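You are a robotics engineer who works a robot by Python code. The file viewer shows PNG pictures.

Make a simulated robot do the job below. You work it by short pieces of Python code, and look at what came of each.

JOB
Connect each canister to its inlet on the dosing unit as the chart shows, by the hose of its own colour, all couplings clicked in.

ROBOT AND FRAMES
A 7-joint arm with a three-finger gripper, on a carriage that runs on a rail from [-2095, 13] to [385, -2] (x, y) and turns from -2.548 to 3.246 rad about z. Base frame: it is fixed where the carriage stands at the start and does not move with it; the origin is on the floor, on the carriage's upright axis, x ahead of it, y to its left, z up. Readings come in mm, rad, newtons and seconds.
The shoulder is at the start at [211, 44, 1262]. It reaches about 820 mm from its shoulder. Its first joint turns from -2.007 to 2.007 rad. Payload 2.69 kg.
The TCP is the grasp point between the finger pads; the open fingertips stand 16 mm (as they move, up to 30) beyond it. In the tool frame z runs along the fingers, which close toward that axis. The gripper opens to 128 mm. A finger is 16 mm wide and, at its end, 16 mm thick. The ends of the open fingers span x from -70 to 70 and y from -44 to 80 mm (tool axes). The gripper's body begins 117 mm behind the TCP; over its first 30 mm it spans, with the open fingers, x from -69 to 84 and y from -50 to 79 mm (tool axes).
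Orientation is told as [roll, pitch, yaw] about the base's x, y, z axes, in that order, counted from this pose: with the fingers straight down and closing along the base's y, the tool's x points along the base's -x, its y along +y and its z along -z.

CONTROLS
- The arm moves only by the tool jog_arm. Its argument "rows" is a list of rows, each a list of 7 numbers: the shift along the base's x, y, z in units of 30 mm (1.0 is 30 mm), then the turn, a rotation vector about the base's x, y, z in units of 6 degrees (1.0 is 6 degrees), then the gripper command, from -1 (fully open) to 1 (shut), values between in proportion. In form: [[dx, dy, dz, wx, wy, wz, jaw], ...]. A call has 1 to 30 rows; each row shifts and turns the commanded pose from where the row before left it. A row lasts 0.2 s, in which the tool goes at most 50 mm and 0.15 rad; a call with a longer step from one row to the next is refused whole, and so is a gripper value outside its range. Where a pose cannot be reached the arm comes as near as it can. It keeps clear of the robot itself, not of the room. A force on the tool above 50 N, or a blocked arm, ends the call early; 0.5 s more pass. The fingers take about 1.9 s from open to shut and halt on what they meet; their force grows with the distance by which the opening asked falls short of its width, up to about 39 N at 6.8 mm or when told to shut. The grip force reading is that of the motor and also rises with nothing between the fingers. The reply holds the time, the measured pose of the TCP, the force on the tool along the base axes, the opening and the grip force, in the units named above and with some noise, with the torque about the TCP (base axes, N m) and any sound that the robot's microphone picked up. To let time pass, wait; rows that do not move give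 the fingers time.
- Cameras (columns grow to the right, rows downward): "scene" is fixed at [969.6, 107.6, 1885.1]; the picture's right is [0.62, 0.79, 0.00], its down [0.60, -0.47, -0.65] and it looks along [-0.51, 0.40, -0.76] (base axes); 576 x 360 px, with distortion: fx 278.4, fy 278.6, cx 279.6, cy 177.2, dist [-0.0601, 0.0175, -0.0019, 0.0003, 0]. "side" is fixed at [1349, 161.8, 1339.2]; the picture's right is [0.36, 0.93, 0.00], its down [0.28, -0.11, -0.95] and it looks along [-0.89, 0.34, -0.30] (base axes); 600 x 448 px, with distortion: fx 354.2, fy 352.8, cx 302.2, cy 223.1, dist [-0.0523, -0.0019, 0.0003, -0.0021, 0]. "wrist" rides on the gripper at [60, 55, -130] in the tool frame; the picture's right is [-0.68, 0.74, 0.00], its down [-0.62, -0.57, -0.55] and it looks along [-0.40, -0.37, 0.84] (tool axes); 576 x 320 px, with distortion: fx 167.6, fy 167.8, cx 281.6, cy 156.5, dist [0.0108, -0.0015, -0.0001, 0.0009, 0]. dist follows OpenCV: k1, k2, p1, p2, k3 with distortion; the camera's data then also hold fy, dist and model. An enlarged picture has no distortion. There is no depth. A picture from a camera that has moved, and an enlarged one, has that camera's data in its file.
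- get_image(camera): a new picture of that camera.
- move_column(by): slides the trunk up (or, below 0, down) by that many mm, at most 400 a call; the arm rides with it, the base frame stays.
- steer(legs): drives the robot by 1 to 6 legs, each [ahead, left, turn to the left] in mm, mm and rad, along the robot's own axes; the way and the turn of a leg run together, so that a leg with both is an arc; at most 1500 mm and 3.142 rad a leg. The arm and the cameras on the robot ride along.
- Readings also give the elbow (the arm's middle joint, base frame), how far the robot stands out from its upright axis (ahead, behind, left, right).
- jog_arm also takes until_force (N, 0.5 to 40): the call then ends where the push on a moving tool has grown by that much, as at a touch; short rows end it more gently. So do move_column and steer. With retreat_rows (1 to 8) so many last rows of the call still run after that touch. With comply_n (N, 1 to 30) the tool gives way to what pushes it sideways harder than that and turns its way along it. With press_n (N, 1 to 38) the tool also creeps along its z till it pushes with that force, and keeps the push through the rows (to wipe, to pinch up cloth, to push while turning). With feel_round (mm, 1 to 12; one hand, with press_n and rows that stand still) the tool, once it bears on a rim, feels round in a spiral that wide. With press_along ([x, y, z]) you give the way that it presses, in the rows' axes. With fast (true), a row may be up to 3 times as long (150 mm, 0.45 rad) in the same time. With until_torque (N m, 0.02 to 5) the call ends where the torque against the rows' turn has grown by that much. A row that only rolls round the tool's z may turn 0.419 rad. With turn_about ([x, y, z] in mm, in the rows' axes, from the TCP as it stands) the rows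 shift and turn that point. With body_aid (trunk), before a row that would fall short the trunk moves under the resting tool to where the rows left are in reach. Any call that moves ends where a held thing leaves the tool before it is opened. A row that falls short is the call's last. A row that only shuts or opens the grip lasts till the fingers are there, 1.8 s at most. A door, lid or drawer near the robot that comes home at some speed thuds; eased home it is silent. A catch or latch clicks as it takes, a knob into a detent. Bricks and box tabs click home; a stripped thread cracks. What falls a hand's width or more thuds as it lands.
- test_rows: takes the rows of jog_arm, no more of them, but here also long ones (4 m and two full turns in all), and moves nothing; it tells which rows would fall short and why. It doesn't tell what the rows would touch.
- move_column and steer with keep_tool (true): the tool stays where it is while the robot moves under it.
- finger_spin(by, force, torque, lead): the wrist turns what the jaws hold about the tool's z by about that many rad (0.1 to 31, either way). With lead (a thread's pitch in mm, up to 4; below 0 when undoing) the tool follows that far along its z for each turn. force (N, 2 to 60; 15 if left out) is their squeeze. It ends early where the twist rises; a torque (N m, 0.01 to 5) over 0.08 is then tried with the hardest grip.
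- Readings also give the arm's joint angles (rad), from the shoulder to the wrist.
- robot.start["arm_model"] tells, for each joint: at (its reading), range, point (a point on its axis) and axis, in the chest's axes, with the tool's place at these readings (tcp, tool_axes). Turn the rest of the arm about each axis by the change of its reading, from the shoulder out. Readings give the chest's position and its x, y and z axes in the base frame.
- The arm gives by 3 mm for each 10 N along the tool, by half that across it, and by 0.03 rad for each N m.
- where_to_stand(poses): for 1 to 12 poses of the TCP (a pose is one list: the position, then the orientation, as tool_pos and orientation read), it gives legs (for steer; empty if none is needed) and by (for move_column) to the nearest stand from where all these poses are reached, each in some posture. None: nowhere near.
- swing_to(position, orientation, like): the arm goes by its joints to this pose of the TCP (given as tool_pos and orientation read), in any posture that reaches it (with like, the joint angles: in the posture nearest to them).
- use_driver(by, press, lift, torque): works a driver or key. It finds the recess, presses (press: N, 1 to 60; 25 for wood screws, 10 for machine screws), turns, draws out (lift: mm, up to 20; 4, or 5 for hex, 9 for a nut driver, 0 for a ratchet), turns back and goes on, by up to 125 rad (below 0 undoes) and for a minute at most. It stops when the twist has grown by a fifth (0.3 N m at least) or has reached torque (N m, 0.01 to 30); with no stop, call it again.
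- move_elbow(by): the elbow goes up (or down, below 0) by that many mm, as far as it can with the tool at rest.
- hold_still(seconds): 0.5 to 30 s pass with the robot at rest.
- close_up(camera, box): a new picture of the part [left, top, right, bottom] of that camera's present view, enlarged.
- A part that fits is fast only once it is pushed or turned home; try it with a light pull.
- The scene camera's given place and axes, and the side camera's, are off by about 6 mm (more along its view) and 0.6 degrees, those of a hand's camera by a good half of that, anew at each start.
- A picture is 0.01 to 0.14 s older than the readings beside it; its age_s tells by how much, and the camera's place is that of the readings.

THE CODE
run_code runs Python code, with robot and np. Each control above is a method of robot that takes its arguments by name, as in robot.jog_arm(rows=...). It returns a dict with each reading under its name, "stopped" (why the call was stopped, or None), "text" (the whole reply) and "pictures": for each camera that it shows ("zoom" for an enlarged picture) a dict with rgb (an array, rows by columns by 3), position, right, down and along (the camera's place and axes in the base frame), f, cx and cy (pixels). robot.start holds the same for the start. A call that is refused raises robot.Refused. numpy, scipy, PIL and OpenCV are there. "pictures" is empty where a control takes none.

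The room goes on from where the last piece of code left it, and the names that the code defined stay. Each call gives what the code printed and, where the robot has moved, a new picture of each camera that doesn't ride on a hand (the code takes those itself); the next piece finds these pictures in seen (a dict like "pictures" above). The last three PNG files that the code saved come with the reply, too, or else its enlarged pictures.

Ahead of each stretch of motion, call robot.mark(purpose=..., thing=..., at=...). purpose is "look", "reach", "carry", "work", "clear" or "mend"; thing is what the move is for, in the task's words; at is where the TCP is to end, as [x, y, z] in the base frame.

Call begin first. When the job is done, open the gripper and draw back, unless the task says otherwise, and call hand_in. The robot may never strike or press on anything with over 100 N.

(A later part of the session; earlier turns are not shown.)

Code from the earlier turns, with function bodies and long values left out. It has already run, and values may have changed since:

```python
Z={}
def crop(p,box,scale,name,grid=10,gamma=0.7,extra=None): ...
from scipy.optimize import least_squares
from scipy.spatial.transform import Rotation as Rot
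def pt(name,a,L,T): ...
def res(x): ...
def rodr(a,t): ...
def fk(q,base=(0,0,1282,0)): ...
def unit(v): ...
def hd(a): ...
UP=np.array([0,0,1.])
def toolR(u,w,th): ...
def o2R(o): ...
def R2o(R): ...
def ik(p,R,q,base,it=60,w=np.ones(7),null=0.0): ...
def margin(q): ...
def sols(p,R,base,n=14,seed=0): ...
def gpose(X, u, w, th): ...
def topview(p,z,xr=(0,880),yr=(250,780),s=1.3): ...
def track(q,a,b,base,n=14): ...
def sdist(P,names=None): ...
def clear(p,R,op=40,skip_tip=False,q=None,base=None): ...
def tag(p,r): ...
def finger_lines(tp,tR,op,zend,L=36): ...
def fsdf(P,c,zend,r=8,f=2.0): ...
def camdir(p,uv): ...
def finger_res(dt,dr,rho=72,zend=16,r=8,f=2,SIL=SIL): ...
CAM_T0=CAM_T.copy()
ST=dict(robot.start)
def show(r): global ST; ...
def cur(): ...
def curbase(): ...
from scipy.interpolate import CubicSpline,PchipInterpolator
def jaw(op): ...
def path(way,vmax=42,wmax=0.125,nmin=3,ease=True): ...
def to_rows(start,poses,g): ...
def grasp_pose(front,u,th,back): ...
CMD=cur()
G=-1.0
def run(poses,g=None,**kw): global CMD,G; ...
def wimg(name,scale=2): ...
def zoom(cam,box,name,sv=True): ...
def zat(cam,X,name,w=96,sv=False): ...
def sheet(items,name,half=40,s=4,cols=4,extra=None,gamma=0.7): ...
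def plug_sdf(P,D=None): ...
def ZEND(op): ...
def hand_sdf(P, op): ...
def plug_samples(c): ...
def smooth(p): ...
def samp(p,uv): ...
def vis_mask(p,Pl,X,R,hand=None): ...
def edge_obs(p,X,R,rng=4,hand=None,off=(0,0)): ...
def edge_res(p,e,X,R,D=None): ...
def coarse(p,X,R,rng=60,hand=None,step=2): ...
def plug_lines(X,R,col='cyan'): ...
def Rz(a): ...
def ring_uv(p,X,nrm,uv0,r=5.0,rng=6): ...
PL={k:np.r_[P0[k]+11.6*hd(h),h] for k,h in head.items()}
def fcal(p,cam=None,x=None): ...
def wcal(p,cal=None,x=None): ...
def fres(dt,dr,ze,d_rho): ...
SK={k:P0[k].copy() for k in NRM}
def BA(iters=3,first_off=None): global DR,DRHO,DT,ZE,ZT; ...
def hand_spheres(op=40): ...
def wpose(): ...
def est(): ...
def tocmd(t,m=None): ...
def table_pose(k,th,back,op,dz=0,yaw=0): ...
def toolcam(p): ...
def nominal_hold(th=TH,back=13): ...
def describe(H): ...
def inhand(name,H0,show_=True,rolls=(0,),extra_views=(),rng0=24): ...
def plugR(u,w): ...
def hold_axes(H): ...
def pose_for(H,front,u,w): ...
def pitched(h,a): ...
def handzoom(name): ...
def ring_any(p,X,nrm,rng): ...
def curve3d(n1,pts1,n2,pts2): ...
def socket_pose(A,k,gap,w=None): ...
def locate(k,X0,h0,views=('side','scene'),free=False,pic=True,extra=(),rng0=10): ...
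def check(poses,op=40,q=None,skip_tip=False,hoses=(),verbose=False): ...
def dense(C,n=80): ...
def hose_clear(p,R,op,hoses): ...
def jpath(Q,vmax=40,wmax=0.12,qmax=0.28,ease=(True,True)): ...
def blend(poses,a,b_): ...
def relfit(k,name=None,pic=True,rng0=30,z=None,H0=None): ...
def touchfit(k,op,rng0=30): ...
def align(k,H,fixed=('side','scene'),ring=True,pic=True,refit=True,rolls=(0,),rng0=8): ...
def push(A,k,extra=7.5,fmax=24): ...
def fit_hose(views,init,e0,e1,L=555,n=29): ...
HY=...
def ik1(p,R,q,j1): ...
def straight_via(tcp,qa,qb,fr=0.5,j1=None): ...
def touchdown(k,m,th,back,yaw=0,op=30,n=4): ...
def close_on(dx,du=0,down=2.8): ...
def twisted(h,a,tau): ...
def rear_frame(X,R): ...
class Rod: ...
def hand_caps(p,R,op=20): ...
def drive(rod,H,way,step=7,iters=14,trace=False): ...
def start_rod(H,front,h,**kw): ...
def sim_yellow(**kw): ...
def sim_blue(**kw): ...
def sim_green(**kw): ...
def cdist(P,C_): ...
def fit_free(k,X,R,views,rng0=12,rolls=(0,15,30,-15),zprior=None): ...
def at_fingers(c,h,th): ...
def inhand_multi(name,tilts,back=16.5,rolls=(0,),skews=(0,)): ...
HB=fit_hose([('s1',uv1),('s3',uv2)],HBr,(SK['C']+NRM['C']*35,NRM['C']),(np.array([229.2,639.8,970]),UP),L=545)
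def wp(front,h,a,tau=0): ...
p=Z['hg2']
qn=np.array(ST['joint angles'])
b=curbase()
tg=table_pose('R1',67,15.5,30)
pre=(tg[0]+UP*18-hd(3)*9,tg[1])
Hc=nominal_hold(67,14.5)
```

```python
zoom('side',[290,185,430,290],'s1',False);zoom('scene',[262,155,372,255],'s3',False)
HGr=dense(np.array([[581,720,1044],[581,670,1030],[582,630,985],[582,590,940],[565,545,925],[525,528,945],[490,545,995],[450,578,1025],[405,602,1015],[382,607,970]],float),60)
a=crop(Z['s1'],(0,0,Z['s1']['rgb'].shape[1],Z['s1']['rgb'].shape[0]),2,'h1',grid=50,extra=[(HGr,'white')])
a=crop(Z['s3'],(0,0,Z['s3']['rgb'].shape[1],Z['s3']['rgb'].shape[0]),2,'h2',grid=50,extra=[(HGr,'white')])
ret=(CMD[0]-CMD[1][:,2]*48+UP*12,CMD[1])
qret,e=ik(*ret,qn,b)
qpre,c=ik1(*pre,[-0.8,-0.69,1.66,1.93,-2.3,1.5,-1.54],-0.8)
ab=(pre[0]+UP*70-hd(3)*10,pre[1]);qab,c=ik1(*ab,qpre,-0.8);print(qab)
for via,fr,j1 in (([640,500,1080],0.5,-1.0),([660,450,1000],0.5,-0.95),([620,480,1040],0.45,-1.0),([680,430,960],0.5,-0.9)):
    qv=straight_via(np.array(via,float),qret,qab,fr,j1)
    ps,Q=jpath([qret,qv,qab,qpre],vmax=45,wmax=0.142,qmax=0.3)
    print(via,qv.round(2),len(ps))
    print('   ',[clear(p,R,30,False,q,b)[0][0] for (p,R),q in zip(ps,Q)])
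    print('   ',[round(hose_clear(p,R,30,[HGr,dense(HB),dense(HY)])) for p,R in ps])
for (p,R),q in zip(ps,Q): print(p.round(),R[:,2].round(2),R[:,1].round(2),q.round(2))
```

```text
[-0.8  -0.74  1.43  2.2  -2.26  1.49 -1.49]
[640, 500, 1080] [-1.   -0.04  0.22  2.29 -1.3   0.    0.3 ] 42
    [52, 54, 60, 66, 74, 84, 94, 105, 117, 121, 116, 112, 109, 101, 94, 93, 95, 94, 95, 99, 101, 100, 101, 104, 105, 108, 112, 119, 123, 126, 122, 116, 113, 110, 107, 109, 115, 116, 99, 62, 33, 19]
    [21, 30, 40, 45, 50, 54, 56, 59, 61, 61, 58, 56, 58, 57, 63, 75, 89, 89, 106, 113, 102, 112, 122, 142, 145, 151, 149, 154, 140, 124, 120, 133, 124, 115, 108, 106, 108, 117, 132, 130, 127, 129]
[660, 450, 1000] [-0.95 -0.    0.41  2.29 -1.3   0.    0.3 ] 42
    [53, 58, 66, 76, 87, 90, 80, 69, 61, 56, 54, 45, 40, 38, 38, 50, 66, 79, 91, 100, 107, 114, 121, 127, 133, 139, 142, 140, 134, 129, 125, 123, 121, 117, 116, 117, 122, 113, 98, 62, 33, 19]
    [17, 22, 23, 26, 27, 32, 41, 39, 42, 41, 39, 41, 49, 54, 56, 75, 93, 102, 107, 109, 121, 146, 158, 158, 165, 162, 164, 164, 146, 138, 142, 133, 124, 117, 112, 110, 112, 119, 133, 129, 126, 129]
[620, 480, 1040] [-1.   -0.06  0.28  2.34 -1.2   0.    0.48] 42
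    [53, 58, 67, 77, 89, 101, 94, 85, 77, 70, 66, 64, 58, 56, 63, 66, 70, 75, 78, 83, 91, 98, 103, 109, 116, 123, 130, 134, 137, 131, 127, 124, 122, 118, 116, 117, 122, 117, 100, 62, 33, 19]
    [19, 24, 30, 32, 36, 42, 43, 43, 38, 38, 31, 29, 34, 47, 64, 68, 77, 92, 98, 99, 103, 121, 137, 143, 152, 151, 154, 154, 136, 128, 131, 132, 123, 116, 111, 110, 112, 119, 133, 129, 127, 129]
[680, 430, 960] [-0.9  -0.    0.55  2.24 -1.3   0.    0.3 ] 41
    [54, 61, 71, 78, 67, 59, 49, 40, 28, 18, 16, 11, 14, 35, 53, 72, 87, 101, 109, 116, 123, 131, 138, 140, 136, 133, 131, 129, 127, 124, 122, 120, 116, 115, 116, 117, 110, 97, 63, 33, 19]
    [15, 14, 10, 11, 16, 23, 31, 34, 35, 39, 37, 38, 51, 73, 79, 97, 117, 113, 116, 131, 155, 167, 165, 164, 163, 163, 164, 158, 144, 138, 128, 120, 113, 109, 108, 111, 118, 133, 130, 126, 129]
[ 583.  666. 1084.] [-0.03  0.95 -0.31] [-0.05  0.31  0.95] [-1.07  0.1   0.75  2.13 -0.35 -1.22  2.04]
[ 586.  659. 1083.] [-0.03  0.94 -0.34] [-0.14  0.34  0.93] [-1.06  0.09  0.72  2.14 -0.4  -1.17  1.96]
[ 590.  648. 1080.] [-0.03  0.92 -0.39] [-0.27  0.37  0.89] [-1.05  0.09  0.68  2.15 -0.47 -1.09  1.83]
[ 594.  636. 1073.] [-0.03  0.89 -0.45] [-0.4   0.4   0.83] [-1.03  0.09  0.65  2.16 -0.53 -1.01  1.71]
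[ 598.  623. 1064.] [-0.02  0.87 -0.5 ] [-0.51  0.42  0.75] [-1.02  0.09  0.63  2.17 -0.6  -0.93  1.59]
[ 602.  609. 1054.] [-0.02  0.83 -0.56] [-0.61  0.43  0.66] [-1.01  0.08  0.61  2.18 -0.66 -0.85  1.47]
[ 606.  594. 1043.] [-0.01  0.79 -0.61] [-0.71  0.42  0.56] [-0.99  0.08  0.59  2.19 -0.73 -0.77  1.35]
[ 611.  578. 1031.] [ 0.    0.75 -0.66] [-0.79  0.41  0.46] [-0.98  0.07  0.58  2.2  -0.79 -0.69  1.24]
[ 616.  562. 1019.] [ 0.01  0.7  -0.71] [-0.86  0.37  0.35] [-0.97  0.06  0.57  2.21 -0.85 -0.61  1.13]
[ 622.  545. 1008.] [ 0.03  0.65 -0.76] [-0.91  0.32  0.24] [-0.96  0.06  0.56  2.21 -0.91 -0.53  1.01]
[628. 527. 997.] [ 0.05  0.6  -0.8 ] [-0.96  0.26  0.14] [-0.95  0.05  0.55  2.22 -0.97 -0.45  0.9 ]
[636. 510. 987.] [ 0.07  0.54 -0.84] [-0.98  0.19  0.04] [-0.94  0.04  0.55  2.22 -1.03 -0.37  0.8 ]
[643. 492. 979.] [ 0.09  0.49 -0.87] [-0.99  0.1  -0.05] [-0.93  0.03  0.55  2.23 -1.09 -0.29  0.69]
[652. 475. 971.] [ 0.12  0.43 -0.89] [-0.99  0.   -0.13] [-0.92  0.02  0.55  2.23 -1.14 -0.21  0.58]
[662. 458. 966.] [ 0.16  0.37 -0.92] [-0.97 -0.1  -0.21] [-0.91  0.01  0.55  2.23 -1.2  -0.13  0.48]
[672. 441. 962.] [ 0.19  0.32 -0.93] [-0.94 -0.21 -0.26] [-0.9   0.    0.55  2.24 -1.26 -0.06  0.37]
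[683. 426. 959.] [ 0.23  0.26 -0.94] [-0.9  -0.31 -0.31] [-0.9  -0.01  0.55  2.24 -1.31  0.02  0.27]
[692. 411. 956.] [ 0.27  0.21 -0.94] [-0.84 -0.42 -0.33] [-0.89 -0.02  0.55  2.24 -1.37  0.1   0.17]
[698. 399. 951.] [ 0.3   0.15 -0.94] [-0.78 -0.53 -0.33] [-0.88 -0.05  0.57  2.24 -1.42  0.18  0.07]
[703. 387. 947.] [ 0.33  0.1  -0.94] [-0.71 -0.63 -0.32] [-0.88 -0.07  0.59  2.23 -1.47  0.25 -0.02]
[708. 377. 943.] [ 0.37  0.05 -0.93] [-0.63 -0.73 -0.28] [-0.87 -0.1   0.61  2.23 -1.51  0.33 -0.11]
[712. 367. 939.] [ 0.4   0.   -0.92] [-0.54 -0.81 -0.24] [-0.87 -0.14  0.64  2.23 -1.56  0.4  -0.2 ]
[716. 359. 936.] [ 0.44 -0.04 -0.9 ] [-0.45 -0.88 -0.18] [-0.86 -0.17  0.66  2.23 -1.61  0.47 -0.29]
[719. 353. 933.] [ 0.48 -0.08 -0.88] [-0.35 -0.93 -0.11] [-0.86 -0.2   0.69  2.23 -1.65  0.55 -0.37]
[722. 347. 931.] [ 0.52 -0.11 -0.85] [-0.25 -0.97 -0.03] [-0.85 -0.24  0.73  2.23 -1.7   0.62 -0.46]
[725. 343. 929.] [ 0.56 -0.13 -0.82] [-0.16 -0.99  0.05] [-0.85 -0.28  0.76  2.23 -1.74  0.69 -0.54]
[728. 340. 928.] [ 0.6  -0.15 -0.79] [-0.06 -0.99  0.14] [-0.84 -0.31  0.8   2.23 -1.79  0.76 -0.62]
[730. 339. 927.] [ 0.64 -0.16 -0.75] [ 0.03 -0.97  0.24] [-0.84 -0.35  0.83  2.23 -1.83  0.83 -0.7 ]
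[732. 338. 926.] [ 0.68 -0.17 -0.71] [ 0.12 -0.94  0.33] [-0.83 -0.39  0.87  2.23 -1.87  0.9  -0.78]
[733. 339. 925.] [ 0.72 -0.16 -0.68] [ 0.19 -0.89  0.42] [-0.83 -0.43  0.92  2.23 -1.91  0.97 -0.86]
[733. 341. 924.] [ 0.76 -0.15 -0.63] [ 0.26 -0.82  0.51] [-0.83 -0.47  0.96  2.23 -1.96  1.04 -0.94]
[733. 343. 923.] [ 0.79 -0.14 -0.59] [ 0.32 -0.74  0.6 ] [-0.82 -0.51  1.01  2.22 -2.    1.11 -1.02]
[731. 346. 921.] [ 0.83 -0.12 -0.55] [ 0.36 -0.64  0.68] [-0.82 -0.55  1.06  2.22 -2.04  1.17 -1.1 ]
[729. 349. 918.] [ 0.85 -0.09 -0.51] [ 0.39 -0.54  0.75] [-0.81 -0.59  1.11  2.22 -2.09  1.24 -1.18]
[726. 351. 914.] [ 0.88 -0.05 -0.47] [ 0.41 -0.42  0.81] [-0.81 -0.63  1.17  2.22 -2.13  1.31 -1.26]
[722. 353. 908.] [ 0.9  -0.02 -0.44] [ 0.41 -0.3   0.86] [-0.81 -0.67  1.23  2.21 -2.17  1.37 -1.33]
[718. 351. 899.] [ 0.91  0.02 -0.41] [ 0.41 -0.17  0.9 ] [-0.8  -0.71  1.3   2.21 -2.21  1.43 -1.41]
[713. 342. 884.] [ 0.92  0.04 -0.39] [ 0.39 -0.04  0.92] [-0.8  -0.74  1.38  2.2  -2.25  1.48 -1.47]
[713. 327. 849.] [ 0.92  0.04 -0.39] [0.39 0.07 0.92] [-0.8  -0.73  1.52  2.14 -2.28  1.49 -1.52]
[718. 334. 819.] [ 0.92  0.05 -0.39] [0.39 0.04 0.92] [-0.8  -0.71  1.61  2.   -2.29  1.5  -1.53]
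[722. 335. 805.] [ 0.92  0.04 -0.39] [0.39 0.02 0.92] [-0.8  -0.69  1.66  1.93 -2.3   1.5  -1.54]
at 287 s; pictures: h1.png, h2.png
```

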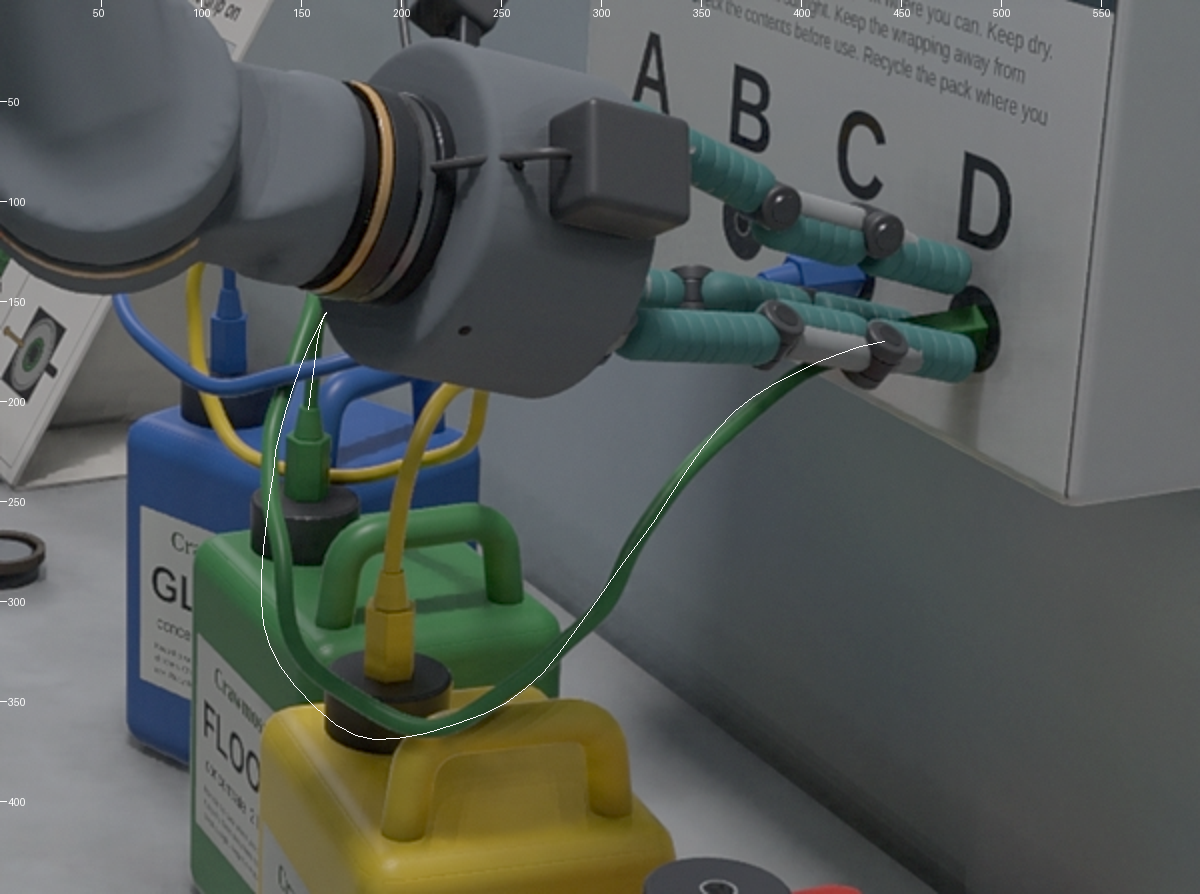

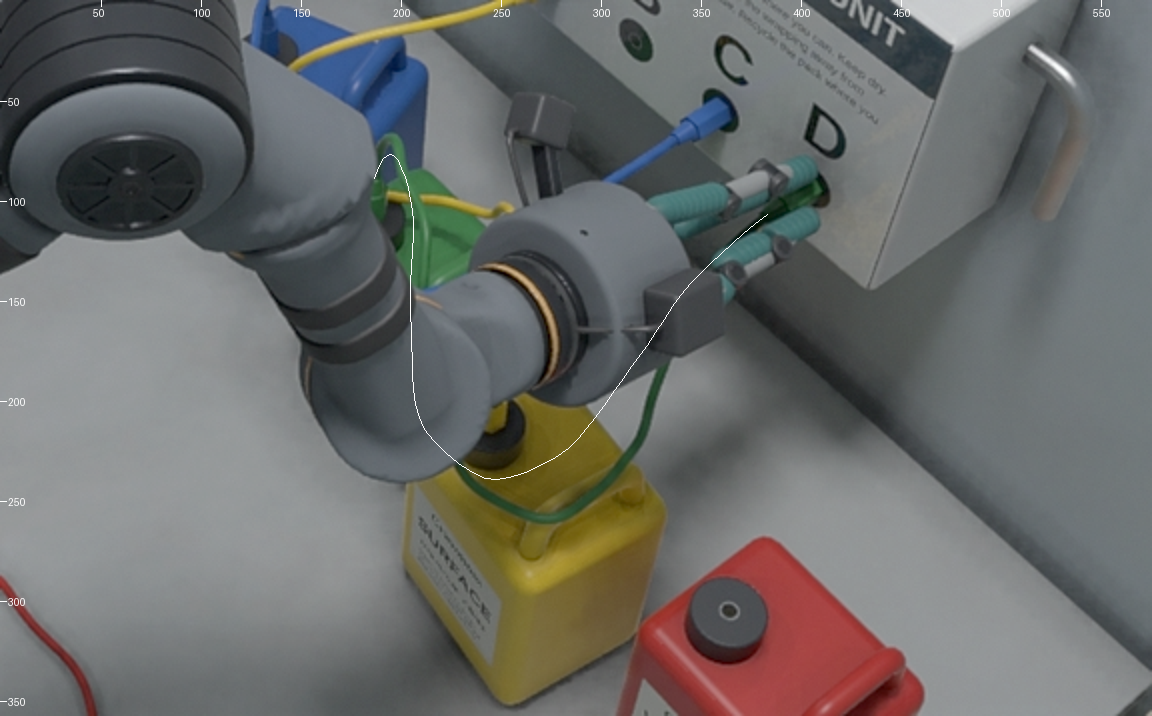

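```python
qn=np.array(ST['joint angles']);b=curbase()
def startblend(ps,qn,b,n=6):
    p0=fk(qn,b)[:2];d0=CMD[0]-p0[0];dr=Rot.from_matrix(CMD[1]@p0[1].T).as_rotvec()
    return [(p+d0*max(0,1-(i+1)/n),Rot.from_rotvec(dr*max(0,1-(i+1)/n)).as_matrix()@R) for i,(p,R) in enumerate(ps)]
ret=(CMD[0]-CMD[1][:,2]*50+UP*16,CMD[1])
p0=fk(qn,b)[:2];dm=p0[0]-CMD[0]
qret,e=ik(ret[0]+dm,p0[1],qn,b)
qv=straight_via(np.array([648,480,1055.]),qret,qab,0.5,-1.0)
psf,Qf=jpath([qret,qv,qab,qpre],vmax=45,wmax=0.145,qmax=0.3,ease=(False,True))
print(len(psf))
k=len(psf)-30
qs=Qf[k];print(qs,psf[k][0])
ps1,Q1=jpath([qn,qret,*Qf[2:k+1:2][:-1],qs] if (k%2==0) else [qn,qret,*Qf[2:k:2],qs],vmax=26,wmax=0.145)
ps1=startblend(ps1,qn,b,n=10)
HS=[HGr,dense(HB),dense(HY)]
print(len(ps1),[clear(p,R,30,False,q,b)[0][0] for (p,R),q in zip(ps1,Q1)],[round(hose_clear(p,R,30,HS)) for p,R in ps1])
print(np.round(to_rows(CMD,ps1,jaw(30))[:6],2))
ps2,Q2=jpath([qs,*Qf[k+2:-1:2],qpre],vmax=48,wmax=0.148,qmax=0.3)
print(len(ps2),[clear(p,R,30,False,q,b)[0][0] for (p,R),q in zip(ps2,Q2)],[round(hose_clear(p,R,30,HS)) for p,R in ps2])
al=ps1+blend(ps2,None,pre)
tt=[al[i] for i in np.unique(np.r_[np.arange(2,len(al),2),len(al)-1])]
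print(len(tt),robot.test_rows(rows=to_rows(CMD,tt,jaw(30)))['text'])
```

```text
40
[-1.03  0.04  0.29  2.29 -1.01 -0.4   0.84] [ 594.28  553.04 1087.65]
16 [13, 29, 50, 55, 60, 65, 73, 82, 92, 104, 113, 105, 98, 93, 90, 89] [6, 8, 13, 29, 38, 40, 43, 46, 47, 51, 51, 54, 50, 48, 49, 47]
[[ 0.01 -0.25  0.11  0.01  0.02  0.01  0.53]
 [ 0.03 -0.54  0.19 -0.03  0.05 -0.01  0.53]
 [ 0.01 -0.68  0.45 -0.03  0.01 -0.02  0.53]
 [-0.08 -0.18  0.8   0.14 -0.52  0.2   0.53]
 [-0.12 -0.16  0.45 -0.18 -1.23  0.46  0.53]
 [-0.08 -0.18  0.22 -0.26 -1.22  0.46  0.53]]
30 [89, 82, 76, 77, 76, 78, 88, 98, 99, 103, 108, 111, 114, 120, 126, 131, 134, 134, 127, 121, 118, 116, 112, 112, 117, 119, 105, 66, 33, 19] [47, 48, 55, 70, 80, 86, 108, 113, 109, 115, 129, 148, 151, 161, 157, 161, 152, 135, 128, 136, 130, 120, 112, 109, 109, 116, 128, 127, 127, 129]
23 every row is in reach
at 289 s; pictures: scene, side
```

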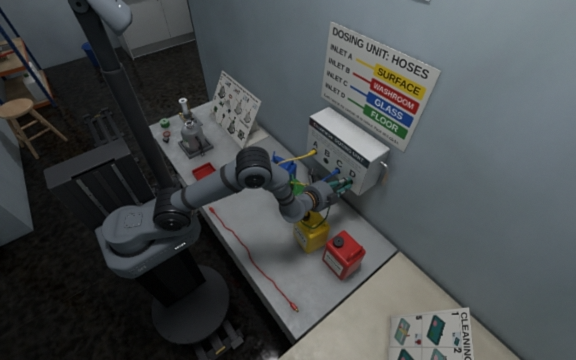

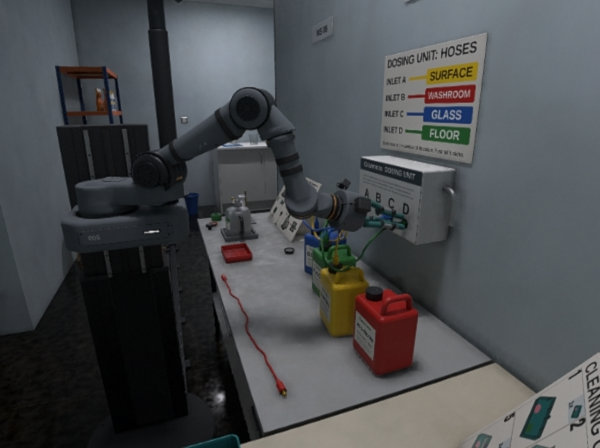

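```python
robot.mark(purpose='clear',thing='green hose coupling in inlet D',at=[float(v) for v in ps1[-1][0]])
r=run([CMD],jaw(30))
r=run(ps1)
ps2b=blend(ps2,None,pre)
tr=robot.test_rows(rows=to_rows(CMD,ps2b,jaw(30)))['text'];print(tr)
if tr.startswith('every') and not r['stopped']:
    robot.mark(purpose='reach',thing='near coupling of the red hose',at=[float(v) for v in tg[0]])
    r=run(ps2b,jaw(30))
    m=relfit('R1')
```

```text
t 290.7 stop None pos [581.2, 716.1, 1057.5] ori [1.273, 0.005, 0.025] F [0.4, 0.2, -0.8] T [0.02, -0.01, 0.02] w 30.3 gf 0.0
   q [-1.114, 0.066, 0.909, 1.897, -0.323, -1.169, 2.1] chest [279.0, -2.6, 1199.0] ['mean force: [0.56, 0.21, -0.72]', "joints allow a turn about the tool's z of: [0.873, -5.236]"]
   off cmd [1.03 1.55 0.07] [ 4.01  3.75 -0.09]
t 294.3 stop None pos [594.8, 551.1, 1087.1] ori [-0.009, -0.78, 1.452] F [0.0, 0.5, 0.4] T [0.01, -0.03, -0.03] w 30.3 gf 0.1
   q [-1.093, 0.145, 0.29, 2.29, -1.049, -0.431, 0.866] chest [278.0, -1.1, 1200.3] ["joints allow a turn about the tool's z of: [2.269, -4.363]"]
   off cmd [ 0.52 -1.94 -0.55] [ 4.87  2.39 -0.01]
every row is in reach
t 300.8 stop None pos [721.8, 332.6, 805.8] ori [1.174, 0.004, -1.533] F [0.1, 0.6, -0.5] T [0.0, 0.01, 0.02] w 30.3 gf 0.1
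   q [-0.946, -0.459, 1.676, 1.972, -2.41, 1.576, -1.52] chest [278.6, -1.8, 1201.6] ["joints allow a turn about the tool's z of: [4.712, -1.396]"]
   off cmd [-0.62 -2.18  0.68] [ 4.18 -4.46 -5.54]
R1 seen [769.12 342.7  765.77] h 3.5 shift [ 1.35  5.88 -0.24] dh 1.0 inl 30 39
hold: front [  5.31 -18.29  57.9 ] tilt 67.3 skew 1.2 roll -0.3 ahead of fingers 33.4 axis at fingers [  4.61 -31.16]
at 301 s; pictures: scene, side, rel.png
```

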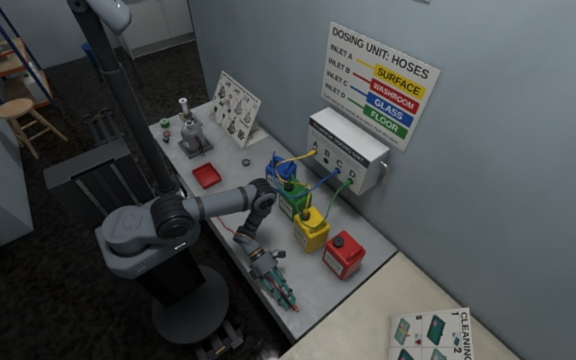

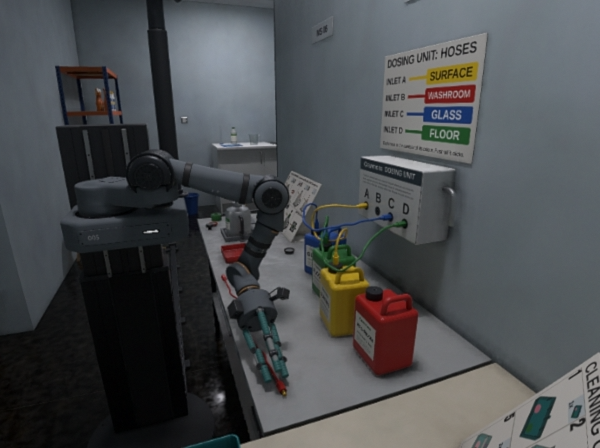

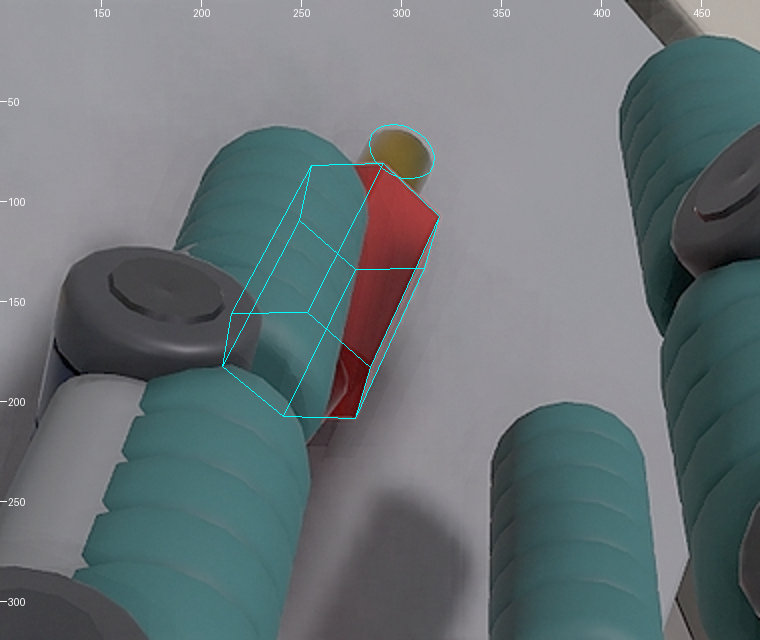

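```python
PL['R1'][3]=2.8
r=touchdown('R1',m,67,16)
m=touchfit('R1',30)
```

```text
t 302.9 stop stopped in row 8: the force on the tool changed by as much as was asked; the commanded pose now lies on the row's line, as far along as the tool got pos [730.3, 338.7, 788.9] ori [1.167, 0.0, -1.522] F [-1.5, 0.1, 1.0] T [0.0, -0.03, 0.0] w 30.3 gf 0.0
   q [-0.923, -0.454, 1.714, 1.887, -2.428, 1.566, -1.573] chest [278.5, -1.8, 1201.5] ["joints allow a turn about the tool's z of: [4.538, -1.396]", "stopped in row 8: the force on the tool changed by as much as was asked; the commanded pose now lies on the row's line, as far along as the tool got"]
   off cmd [-1.38 -1.6   7.08] [ 5.18 -3.04 -4.12]
tool height read - touch 0.9160830589786428
R1 [768.03 344.   765.86] h 2.9 inl 53 76
hold: front [ 0.13 -5.71 40.86] tilt 66.8 skew 0.1 roll 0.1 ahead of fingers 15.0 axis at fingers [  0.1  -11.62]
at 303 s; pictures: scene, side, rel.png
```

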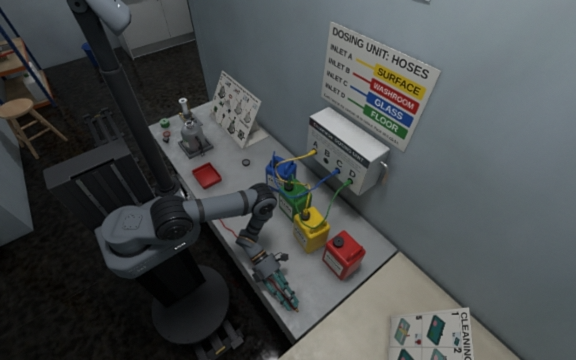

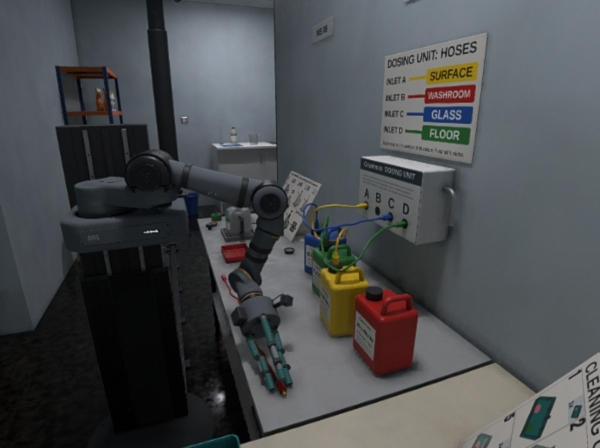

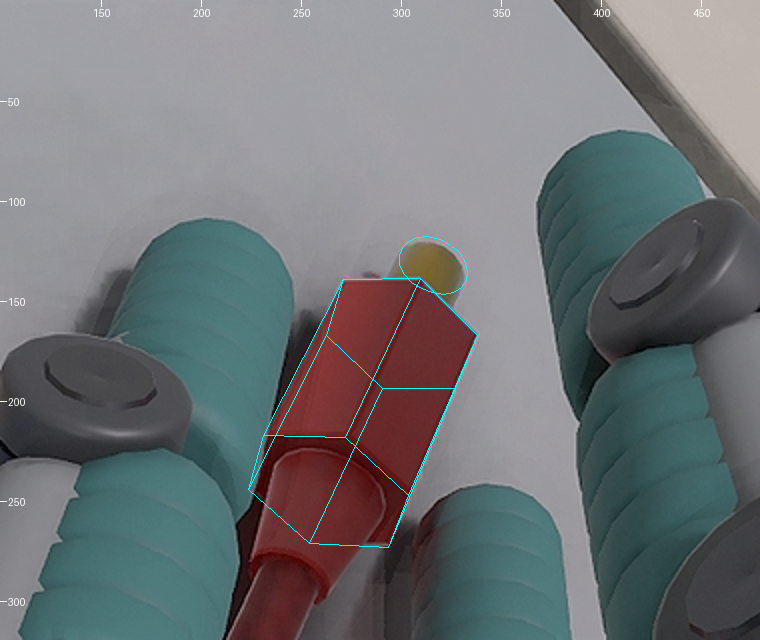

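```python
r=close_on(0.1,0.3,2.5)
zoom('wrist',[222,105,330,165],'hr',False)
H=inhand('hr',nominal_hold(67,14),rolls=(0,-10,10,-20,20,30))
```

```text
t 303.6 stop None pos [731.1, 338.1, 788.0] ori [1.17, 0.001, -1.523] F [0.5, 1.6, 3.5] T [0.04, -0.05, 0.04] w 21.2 gf 16.8
   q [-0.922, -0.454, 1.724, 1.873, -2.429, 1.566, -1.576] chest [278.3, -1.7, 1201.6] ["joints allow a turn about the tool's z of: [4.538, -1.396]"]
   off cmd [ 0.51 -0.71  1.6 ] [ 1.14 -2.95 -1.  ]
inliers 46 of 61 sd [0.15 0.15 0.42 0.29 0.31 0.63]
hold: front [ 0.32 -4.33 41.52] tilt 67.1 skew 1.1 roll 3.2 ahead of fingers 15.7 axis at fingers [  0.01 -10.43]
at 304 s; pictures: scene, side, s1.png
```

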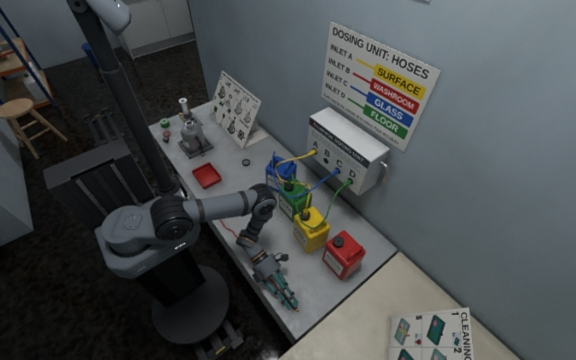

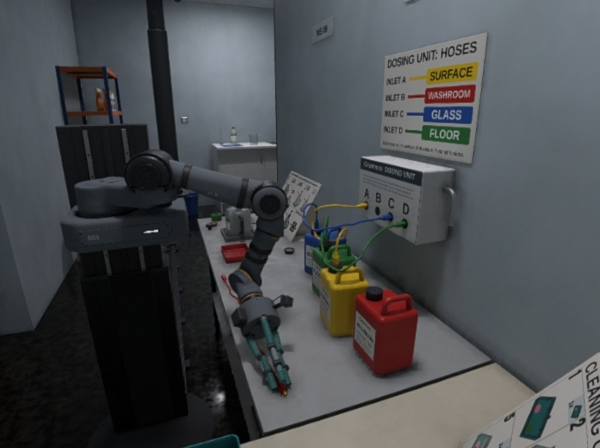

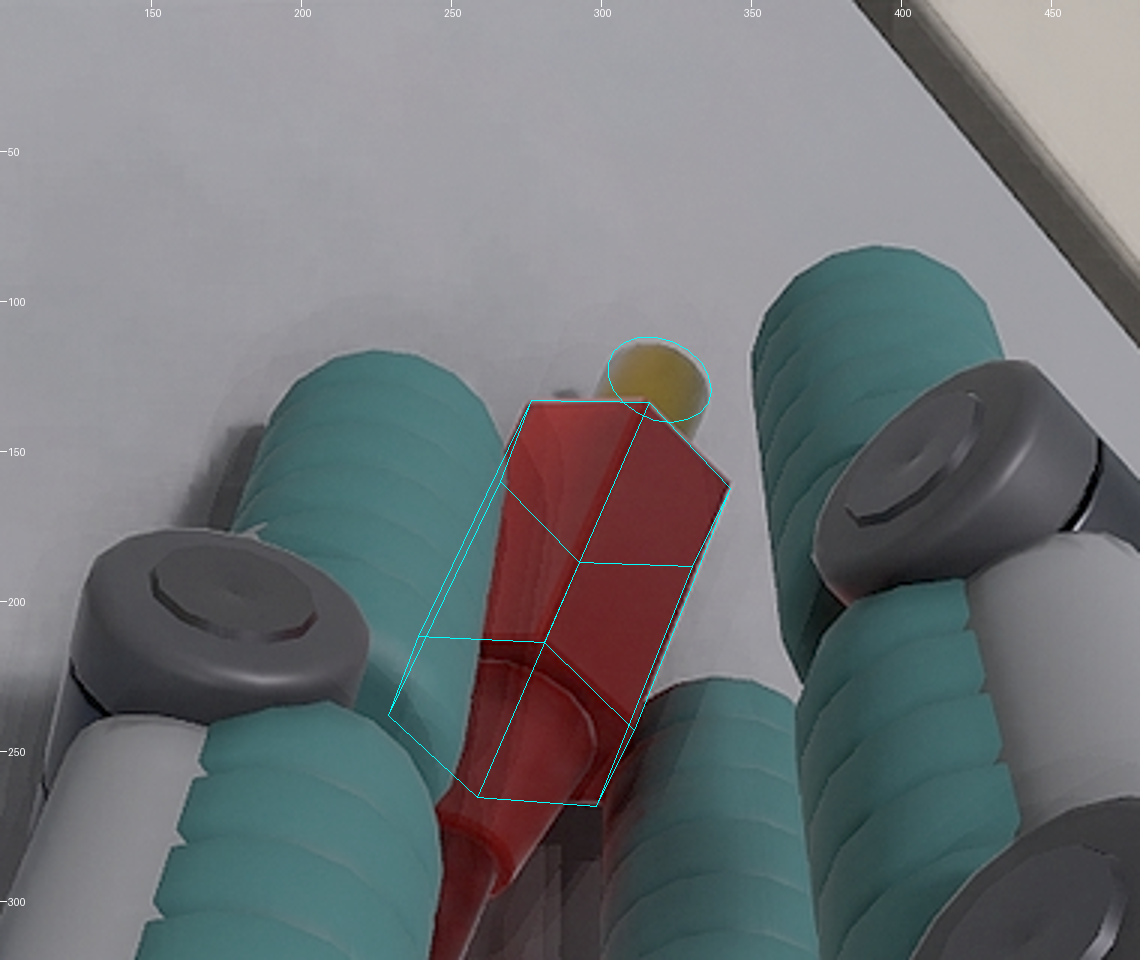

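```python
def wp(front,h,a,tau=0): return pose_for(H,front,*twisted(h,a,tau))
tC=pose_for(H,SK['capR']+UP*29,*pitched(-90,90))
way=[CMD,(CMD[0]+[0,3,36],CMD[1]),wp([768,380,870],-20,16),wp([750,465,965],-58,48),wp([718,560,1000],-86,80),pose_for(H,SK['capR']+UP*48+[1,-3,0],*pitched(-90,89)),tC]
ps=path(way)
HS=[HGr,dense(HB),dense(HY)]
q=check(ps,20,hoses=HS,verbose=True)
tr=robot.test_rows(rows=to_rows(CMD,ps,G)[:30])['text'];print(len(ps),tr)
```

```text
[731. 340. 800.] [-0.92 -0.46  1.69  1.92 -2.43  1.57 -1.57] (17, 'table', 'tip')
[731. 343. 829.] [-0.92 -0.46  1.58  2.03 -2.42  1.56 -1.56] (45, 'table', 'tip')
[733. 357. 859.] [-0.97 -0.37  1.4   2.07 -2.29  1.4  -1.62] (74, 'table', 'tip')
[736. 369. 874.] [-1.02 -0.28  1.27  2.02 -2.12  1.25 -1.74] (75, 'hY', 'cam')
[739. 380. 886.] [-1.06 -0.18  1.18  1.93 -1.93  1.13 -1.91] (63, 'hY', 'body')
[740. 390. 899.] [-1.1  -0.1   1.12  1.83 -1.71  1.07 -2.11] (49, 'hY', 'body')
[741. 400. 913.] [-1.13 -0.03  1.07  1.71 -1.49  1.06 -2.34] (50, 'hY', 'body')
[742. 410. 928.] [-1.14  0.02  1.04  1.57 -1.29  1.11 -2.56] (59, 'hY', 'body')
[743. 421. 945.] [-1.13  0.04  1.02  1.42 -1.13  1.2  -2.76] (75, 'hY', 'body')
[744. 433. 962.] [-1.12  0.06  1.02  1.27 -1.01  1.32 -2.92] (86, 'cR', 'kn')
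[745. 446. 979.] [-1.03 -0.02  1.03  1.1  -0.93  1.47 -3.  ] (79, 'hR', 'kn')
[745. 459. 993.] [-0.9  -0.16  1.07  0.92 -0.88  1.64 -3.  ] (75, 'hR', 'kn')
[ 745.  472. 1005.] [-0.86 -0.17  1.11  0.73 -0.85  1.78 -3.  ] (73, 'hR', 'kn')
[ 744.  485. 1014.] [-0.88 -0.12  1.16  0.56 -0.83  1.91 -3.  ] (66, 'hR', 'tip')
[ 741.  498. 1022.] [-0.9  -0.07  1.2   0.43 -0.8   2.   -3.  ] (62, 'hR', 'tip')
[ 736.  510. 1029.] [-0.85 -0.11  1.16  0.47 -0.69  1.94 -3.  ] (61, 'hR', 'tip')
[ 731.  523. 1035.] [-0.74 -0.23  1.07  0.62 -0.53  1.76 -2.92] (63, 'hR', 'tip')
[ 725.  534. 1038.] [-0.63 -0.37  1.    0.77 -0.37  1.56 -2.76] (66, 'hR', 'tip')
[ 720.  545. 1039.] [-0.51 -0.51  0.93  0.92 -0.22  1.34 -2.63] (70, 'hR', 'tip')
[ 713.  557. 1033.] [-0.39 -0.65  0.89  1.07 -0.07  1.09 -2.52] (70, 'hR', 'tip')
[ 708.  566. 1014.] [-0.32 -0.75  0.91  1.16  0.06  0.89 -2.48] (59, 'cR', 'tip')
[ 708.  567. 1000.] [-0.3  -0.77  0.93  1.17  0.09  0.84 -2.49] (46, 'cR', 'tip')
n 22 clear (17, 'table', 'tip') ikerr 62.5 margin 0.00 [-0.3  -0.77  0.93  1.17  0.09  0.84 -2.49] hose [130, 125, 100, 70, 55, 56, 64, 83, 109, 124, 122, 124, 127, 133, 143, 142, 129, 116, 108, 102, 98, 94]
22 would fall short: row 12, 13, 14 (row 12: joint 7 at its end (1 is at the shoulder); short by 21.0 mm and 0.122 rad; another posture of the arm reaches the last pose; with body_aid the robot looks for a place from which the rows are in reach)
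at 306 s; pictures: scene, side
```

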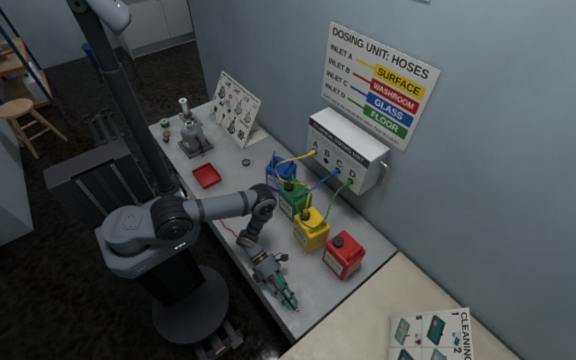

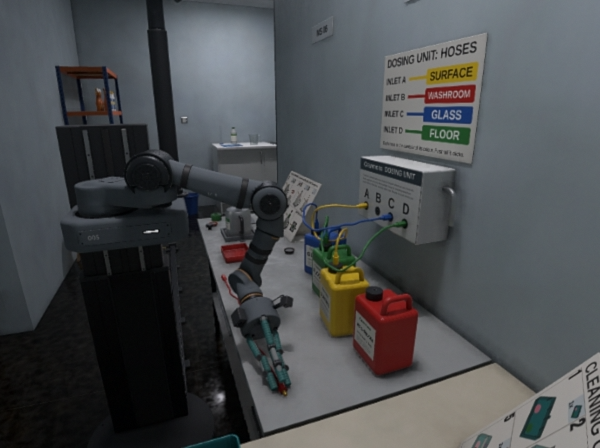

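```python
qn=np.array(ST['joint angles']);b=curbase()
p0=fk(qn,b)[:2];dm=p0[0]-CMD[0]
ql,e=ik(CMD[0]+dm+[0,3,40],p0[1],qn,b)
tA=pose_for(H,SK['capR']+UP*52+[1,-4,0],*pitched(-90,88))
qA,c=ik1(*tA,[-0.5,-0.5,0.85,1.3,0.2,0.7,-2.6],-0.55);qC,c=ik1(*tC,qA,-0.55);print(qA,qC)
def midq(qa,qb,fr,tcp):
    qm=qa*(1-fr)+qb*fr
    def fn(x):
        q=qm.copy();q[:4]=x;return np.r_[(fk(q,b)[0]-tcp)/10,(x-qm[:4])*[20,1,1,1]]
    q=qm.copy();q[:4]=least_squares(fn,qm[:4]).x;return q
for tcp in ([745,440,950],[740,460,970]):
    qm=midq(ql,qA,0.5,np.array(tcp,float))
    ps,Q=jpath([qn,ql,qm,qA,qC],vmax=36,wmax=0.12)
    ps=blend(startblend(ps,qn,b,n=6),None,tC)
    for (p,R),q in zip(ps,Q):
        u=R@H[1][:,0];print((p+R@H[0]).round(),'head %.0f pitch %.0f'%(np.degrees(np.arctan2(u[1],u[0])),np.degrees(np.arcsin(-u[2]))),R[:,1].round(2),q.round(2),clear(p,R,20,False,q,b)[0],round(hose_clear(p,R,20,HS)))
    print(len(ps),robot.test_rows(rows=to_rows(CMD,ps,G)[:30])['text'])
```

```text
[-0.55 -0.46  0.82  1.27  0.07  0.89 -2.55] [-0.55 -0.45  0.85  1.35  0.19  0.75 -2.6 ]
[766. 338. 777.] head 4 pitch 0 [0.39 0.03 0.92] [-0.92 -0.46  1.69  1.93 -2.43  1.57 -1.57] (14, 'table', 'tip') 132
[766. 338. 801.] head 4 pitch 0 [0.39 0.03 0.92] [-0.92 -0.46  1.61  2.02 -2.43  1.57 -1.56] (38, 'table', 'tip') 129
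[774. 364. 825.] head 3 pitch -1 [ 0.38 -0.04  0.93] [-0.91 -0.47  1.53  2.02 -2.41  1.57 -1.57] (60, 'table', 'tip') 118
[787. 383. 852.] head -1 pitch -3 [ 0.34 -0.13  0.93] [-0.9  -0.48  1.46  1.96 -2.33  1.54 -1.6 ] (74, 'hY', 'cam') 97
[798. 392. 876.] head -6 pitch -4 [ 0.3  -0.23  0.93] [-0.88 -0.49  1.39  1.9  -2.22  1.51 -1.64] (72, 'cY', 'body') 70
[807. 396. 894.] head -12 pitch -4 [ 0.27 -0.32  0.91] [-0.86 -0.5   1.34  1.83 -2.1   1.48 -1.69] (59, 'cY', 'body') 49
[811. 397. 907.] head -17 pitch -2 [ 0.25 -0.4   0.88] [-0.85 -0.51  1.29  1.76 -1.98  1.45 -1.74] (44, 'capY', 'wr') 36
[812. 398. 915.] head -23 pitch 1 [ 0.23 -0.48  0.85] [-0.83 -0.52  1.24  1.69 -1.86  1.42 -1.79] (40, 'capY', 'wr') 32
[809. 400. 920.] head -27 pitch 5 [ 0.23 -0.55  0.8 ] [-0.81 -0.53  1.2   1.63 -1.74  1.38 -1.83] (42, 'hY', 'body') 36
[804. 404. 921.] head -31 pitch 9 [ 0.22 -0.62  0.75] [-0.79 -0.53  1.16  1.57 -1.62  1.35 -1.88] (46, 'hY', 'body') 44
[796. 410. 921.] head -35 pitch 14 [ 0.22 -0.69  0.69] [-0.78 -0.54  1.12  1.51 -1.49  1.32 -1.93] (54, 'hY', 'body') 55
[787. 419. 920.] head -38 pitch 20 [ 0.23 -0.75  0.62] [-0.76 -0.54  1.09  1.47 -1.37  1.28 -1.98] (61, 'hY', 'body') 72
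[775. 427. 918.] head -41 pitch 26 [ 0.23 -0.8   0.55] [-0.74 -0.55  1.05  1.43 -1.25  1.25 -2.03] (66, 'hY', 'body') 89
[761. 434. 915.] head -44 pitch 32 [ 0.24 -0.84  0.48] [-0.72 -0.55  1.02  1.4  -1.12  1.22 -2.08] (73, 'hY', 'body') 101
[749. 441. 913.] head -48 pitch 38 [ 0.23 -0.88  0.41] [-0.7  -0.54  0.99  1.38 -0.99  1.19 -2.13] (76, 'cR', 'kn') 111
[737. 449. 913.] head -51 pitch 44 [ 0.22 -0.92  0.33] [-0.68 -0.54  0.96  1.36 -0.86  1.16 -2.18] (73, 'cR', 'kn') 116
[726. 460. 915.] head -55 pitch 50 [ 0.2  -0.95  0.24] [-0.66 -0.53  0.94  1.34 -0.74  1.13 -2.23] (69, 'cR', 'kn') 114
[717. 473. 920.] head -59 pitch 56 [ 0.17 -0.97  0.16] [-0.64 -0.52  0.91  1.33 -0.61  1.11 -2.28] (62, 'cR', 'tip') 108
[710. 489. 928.] head -64 pitch 62 [ 0.13 -0.99  0.06] [-0.62 -0.51  0.89  1.31 -0.49  1.08 -2.33] (52, 'cR', 'tip') 110
[706. 508. 938.] head -68 pitch 68 [ 0.1  -0.99 -0.03] [-0.6  -0.5   0.87  1.3  -0.36  1.05 -2.38] (46, 'cR', 'tip') 106
[704. 528. 952.] head -73 pitch 74 [ 0.06 -0.99 -0.13] [-0.58 -0.48  0.85  1.29 -0.23  1.01 -2.43] (48, 'cR', 'tip') 104
[705. 552. 968.] head -80 pitch 81 [ 0.02 -0.97 -0.24] [-0.56 -0.47  0.83  1.28 -0.09  0.97 -2.49] (56, 'hR', 'tip') 98
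[708. 579. 984.] head -89 pitch 87 [-0.01 -0.94 -0.34] [-0.55 -0.46  0.82  1.27  0.05  0.91 -2.54] (64, 'hR', 'tip') 98
[708. 590. 975.] head 164 pitch 90 [-0.01 -0.92 -0.39] [-0.55 -0.45  0.84  1.32  0.16  0.8  -2.59] (57, 'cR', 'tip') 98
[707. 587. 963.] head 177 pitch 90 [-0.01 -0.92 -0.39] [-0.55 -0.45  0.85  1.35  0.19  0.75 -2.6 ] (46, 'cR', 'tip') 94
25 every row is in reach
[766. 337. 777.] head 4 pitch 0 [0.39 0.03 0.92] [-0.92 -0.46  1.69  1.93 -2.43  1.57 -1.57] (14, 'table', 'tip') 132
[766. 338. 801.] head 4 pitch 0 [0.39 0.03 0.92] [-0.92 -0.46  1.61  2.02 -2.43  1.57 -1.56] (37, 'table', 'tip') 130
[773. 365. 825.] head 3 pitch -1 [ 0.38 -0.04  0.93] [-0.91 -0.47  1.53  2.02 -2.41  1.57 -1.57] (60, 'table', 'tip') 117
[785. 386. 852.] head 0 pitch -3 [ 0.34 -0.13  0.93] [-0.9  -0.49  1.46  1.97 -2.34  1.55 -1.59] (72, 'hY', 'cam') 98
[796. 399. 878.] head -5 pitch -4 [ 0.31 -0.23  0.92] [-0.88 -0.5   1.39  1.91 -2.23  1.52 -1.64] (69, 'cY', 'body') 70
[804. 406. 900.] head -10 pitch -4 [ 0.27 -0.32  0.91] [-0.87 -0.51  1.32  1.84 -2.12  1.49 -1.68] (55, 'cY', 'body') 47
[809. 411. 916.] head -16 pitch -2 [ 0.25 -0.41  0.88] [-0.85 -0.52  1.27  1.77 -2.    1.46 -1.73] (41, 'hY', 'body') 33
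[810. 414. 927.] head -21 pitch 0 [ 0.24 -0.49  0.84] [-0.83 -0.53  1.21  1.7  -1.88  1.42 -1.78] (41, 'hY', 'body') 31
[808. 418. 934.] head -25 pitch 4 [ 0.23 -0.57  0.79] [-0.81 -0.54  1.17  1.64 -1.76  1.39 -1.82] (43, 'hY', 'body') 37
[803. 424. 938.] head -29 pitch 9 [ 0.23 -0.64  0.73] [-0.8  -0.55  1.12  1.58 -1.64  1.36 -1.87] (51, 'hY', 'body') 49
[795. 431. 940.] head -32 pitch 14 [ 0.23 -0.7   0.67] [-0.78 -0.56  1.08  1.52 -1.52  1.32 -1.92] (60, 'hY', 'body') 63
[785. 440. 940.] head -35 pitch 20 [ 0.24 -0.76  0.6 ] [-0.76 -0.57  1.04  1.47 -1.4   1.29 -1.97] (68, 'hY', 'body') 80
[773. 449. 939.] head -38 pitch 26 [ 0.25 -0.81  0.53] [-0.75 -0.57  1.01  1.43 -1.27  1.26 -2.02] (71, 'hR', 'kn') 93
[759. 455. 935.] head -41 pitch 32 [ 0.25 -0.85  0.46] [-0.73 -0.57  0.98  1.4  -1.14  1.22 -2.07] (70, 'hR', 'kn') 102
[746. 459. 931.] head -44 pitch 38 [ 0.25 -0.89  0.38] [-0.71 -0.57  0.96  1.38 -1.01  1.19 -2.12] (71, 'hR', 'kn') 109
[734. 465. 928.] head -48 pitch 44 [ 0.23 -0.92  0.31] [-0.68 -0.56  0.93  1.36 -0.88  1.16 -2.17] (69, 'cR', 'tip') 112
[724. 472. 928.] head -52 pitch 50 [ 0.21 -0.95  0.23] [-0.66 -0.55  0.91  1.34 -0.75  1.14 -2.23] (64, 'cR', 'tip') 110
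[715. 483. 931.] head -56 pitch 56 [ 0.18 -0.97  0.14] [-0.64 -0.53  0.89  1.33 -0.62  1.11 -2.28] (58, 'cR', 'tip') 109
[708. 496. 936.] head -61 pitch 62 [ 0.15 -0.99  0.05] [-0.62 -0.52  0.87  1.31 -0.49  1.08 -2.33] (52, 'cR', 'tip') 107
[704. 512. 944.] head -66 pitch 68 [ 0.11 -0.99 -0.04] [-0.6  -0.51  0.86  1.3  -0.37  1.05 -2.38] (48, 'cR', 'tip') 104
[702. 531. 955.] head -72 pitch 74 [ 0.07 -0.99 -0.14] [-0.58 -0.49  0.84  1.29 -0.23  1.02 -2.43] (50, 'cR', 'tip') 102
[704. 552. 969.] head -79 pitch 81 [ 0.02 -0.97 -0.24] [-0.56 -0.47  0.83  1.28 -0.1   0.97 -2.49] (58, 'hR', 'tip') 97
[708. 579. 984.] head -89 pitch 87 [-0.01 -0.94 -0.34] [-0.55 -0.46  0.82  1.27  0.04  0.91 -2.54] (64, 'hR', 'tip') 98
[708. 590. 975.] head 171 pitch 90 [-0.01 -0.92 -0.39] [-0.55 -0.45  0.84  1.32  0.16  0.8  -2.59] (57, 'cR', 'tip') 98
[707. 587. 963.] head 177 pitch 90 [-0.01 -0.92 -0.39] [-0.55 -0.45  0.85  1.35  0.19  0.75 -2.6 ] (46, 'cR', 'tip') 94
25 every row is in reach
at 308 s; pictures: scene, side
```

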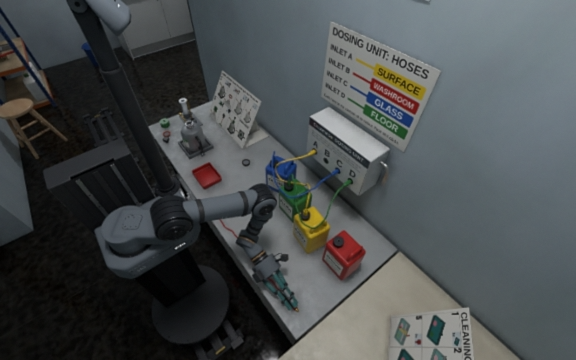

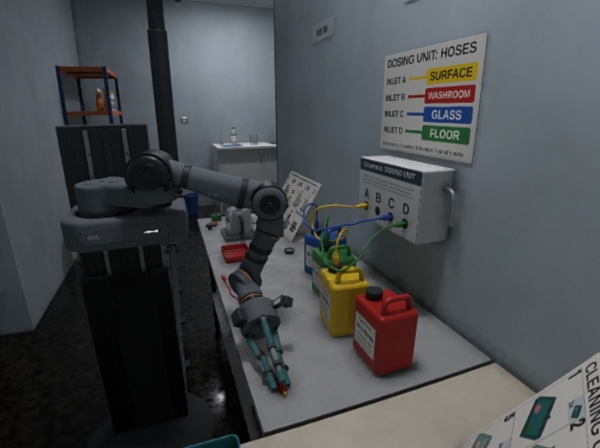

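```python
n=len(ps);F=np.array([p+R@H[0] for p,R in ps])
ki=[0,1,4,8,13,18,21,22,23,24];kp=np.array([F[0],F[1],[772,362,878],[775,395,935],[760,452,965],[730,522,982],[712,570,988],[708.5,582,985],[707.3,586.5,974],F[24]])
F2=PchipInterpolator(ki,kp)(np.arange(n))
ps_=[(f-R@H[0],R) for f,(p,R) in zip(F2,ps)]
q=check(ps_,20,hoses=HS);cl=[clear(p,R,20)[0][0] for p,R in ps_];print(cl)
print(np.linalg.norm(np.diff([p for p,R in ps_],axis=0),axis=1).round())
tr=robot.test_rows(rows=to_rows(CMD,ps_,G))['text'];print(tr)
if tr.startswith('every') and min(cl[2:])>25:
    robot.mark(purpose='carry',thing='red hose coupling to the red canister',at=[float(v) for v in tC[0]-UP*29])
    r=run(ps_)
    A_=align('capR',H,fixed=('side',),rolls=(0,-10,10))
```

```text
n 25 clear (14, 'table', 'tip') ikerr 0.0 margin 0.23 [-0.9   0.02  0.81  1.43  0.25  0.75 -2.78] hose [132, 130, 134, 128, 101, 74, 50, 39, 43, 57, 76, 90, 107, 120, 125, 132, 134, 131, 126, 121, 112, 103, 99, 98, 94]
[14, 37, 63, 89, 100, 91, 74, 61, 59, 58, 67, 83, 91, 87, 79, 71, 65, 61, 59, 59, 62, 65, 64, 56, 46]
[24. 26. 28. 25. 20. 19. 18. 16. 15. 15. 14. 14. 14. 14. 14. 13. 13. 13. 14. 14. 12. 10. 12. 11.]
every row is in reach
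t 315.6 stop None pos [707.6, 566.7, 1000.1] ori [-0.403, -0.019, -3.14] F [0.0, 0.2, -1.1] T [0.01, -0.02, 0.01] w 20.1 gf 33.7
   q [-0.871, -0.023, 0.805, 1.436, 0.257, 0.744, -2.77] chest [278.0, -3.0, 1200.4] ["joints allow a turn about the tool's z of: [5.934, -0.349]"]
   off cmd [ 0.   -0.47  0.13] [ 3.12 -0.99  1.53]
inliers 41 of 57 sd [0.15 0.16 0.45 0.31 0.33 0.7 ]
hold: front [ 0.36 -3.83 41.48] tilt 66.3 skew 1.3 roll 3.2 ahead of fingers 15.7 axis at fingers [  0.01 -10.14]
wrist ring off [4.2 0.8] 4.8 2.34
hold: front [ 0.36 -3.75 41.39] tilt 66.3 skew 1.3 roll 2.7 ahead of fingers 15.6 axis at fingers [  0.02 -10.02]
tool [709.76 563.58 999.04] vs read [ 0.33 -4.29 -0.4 ] socket shift [-0.11 -0.59 -0.21] | tip-socket [ 2.37 -3.52 16.26] front-socket [ 2.33 -3.41 28.26] axis [   0.4   -0.9 -100. ] n 53 [52] | top finger behind front 0.0
at 317 s; pictures: scene, side, al.png
```

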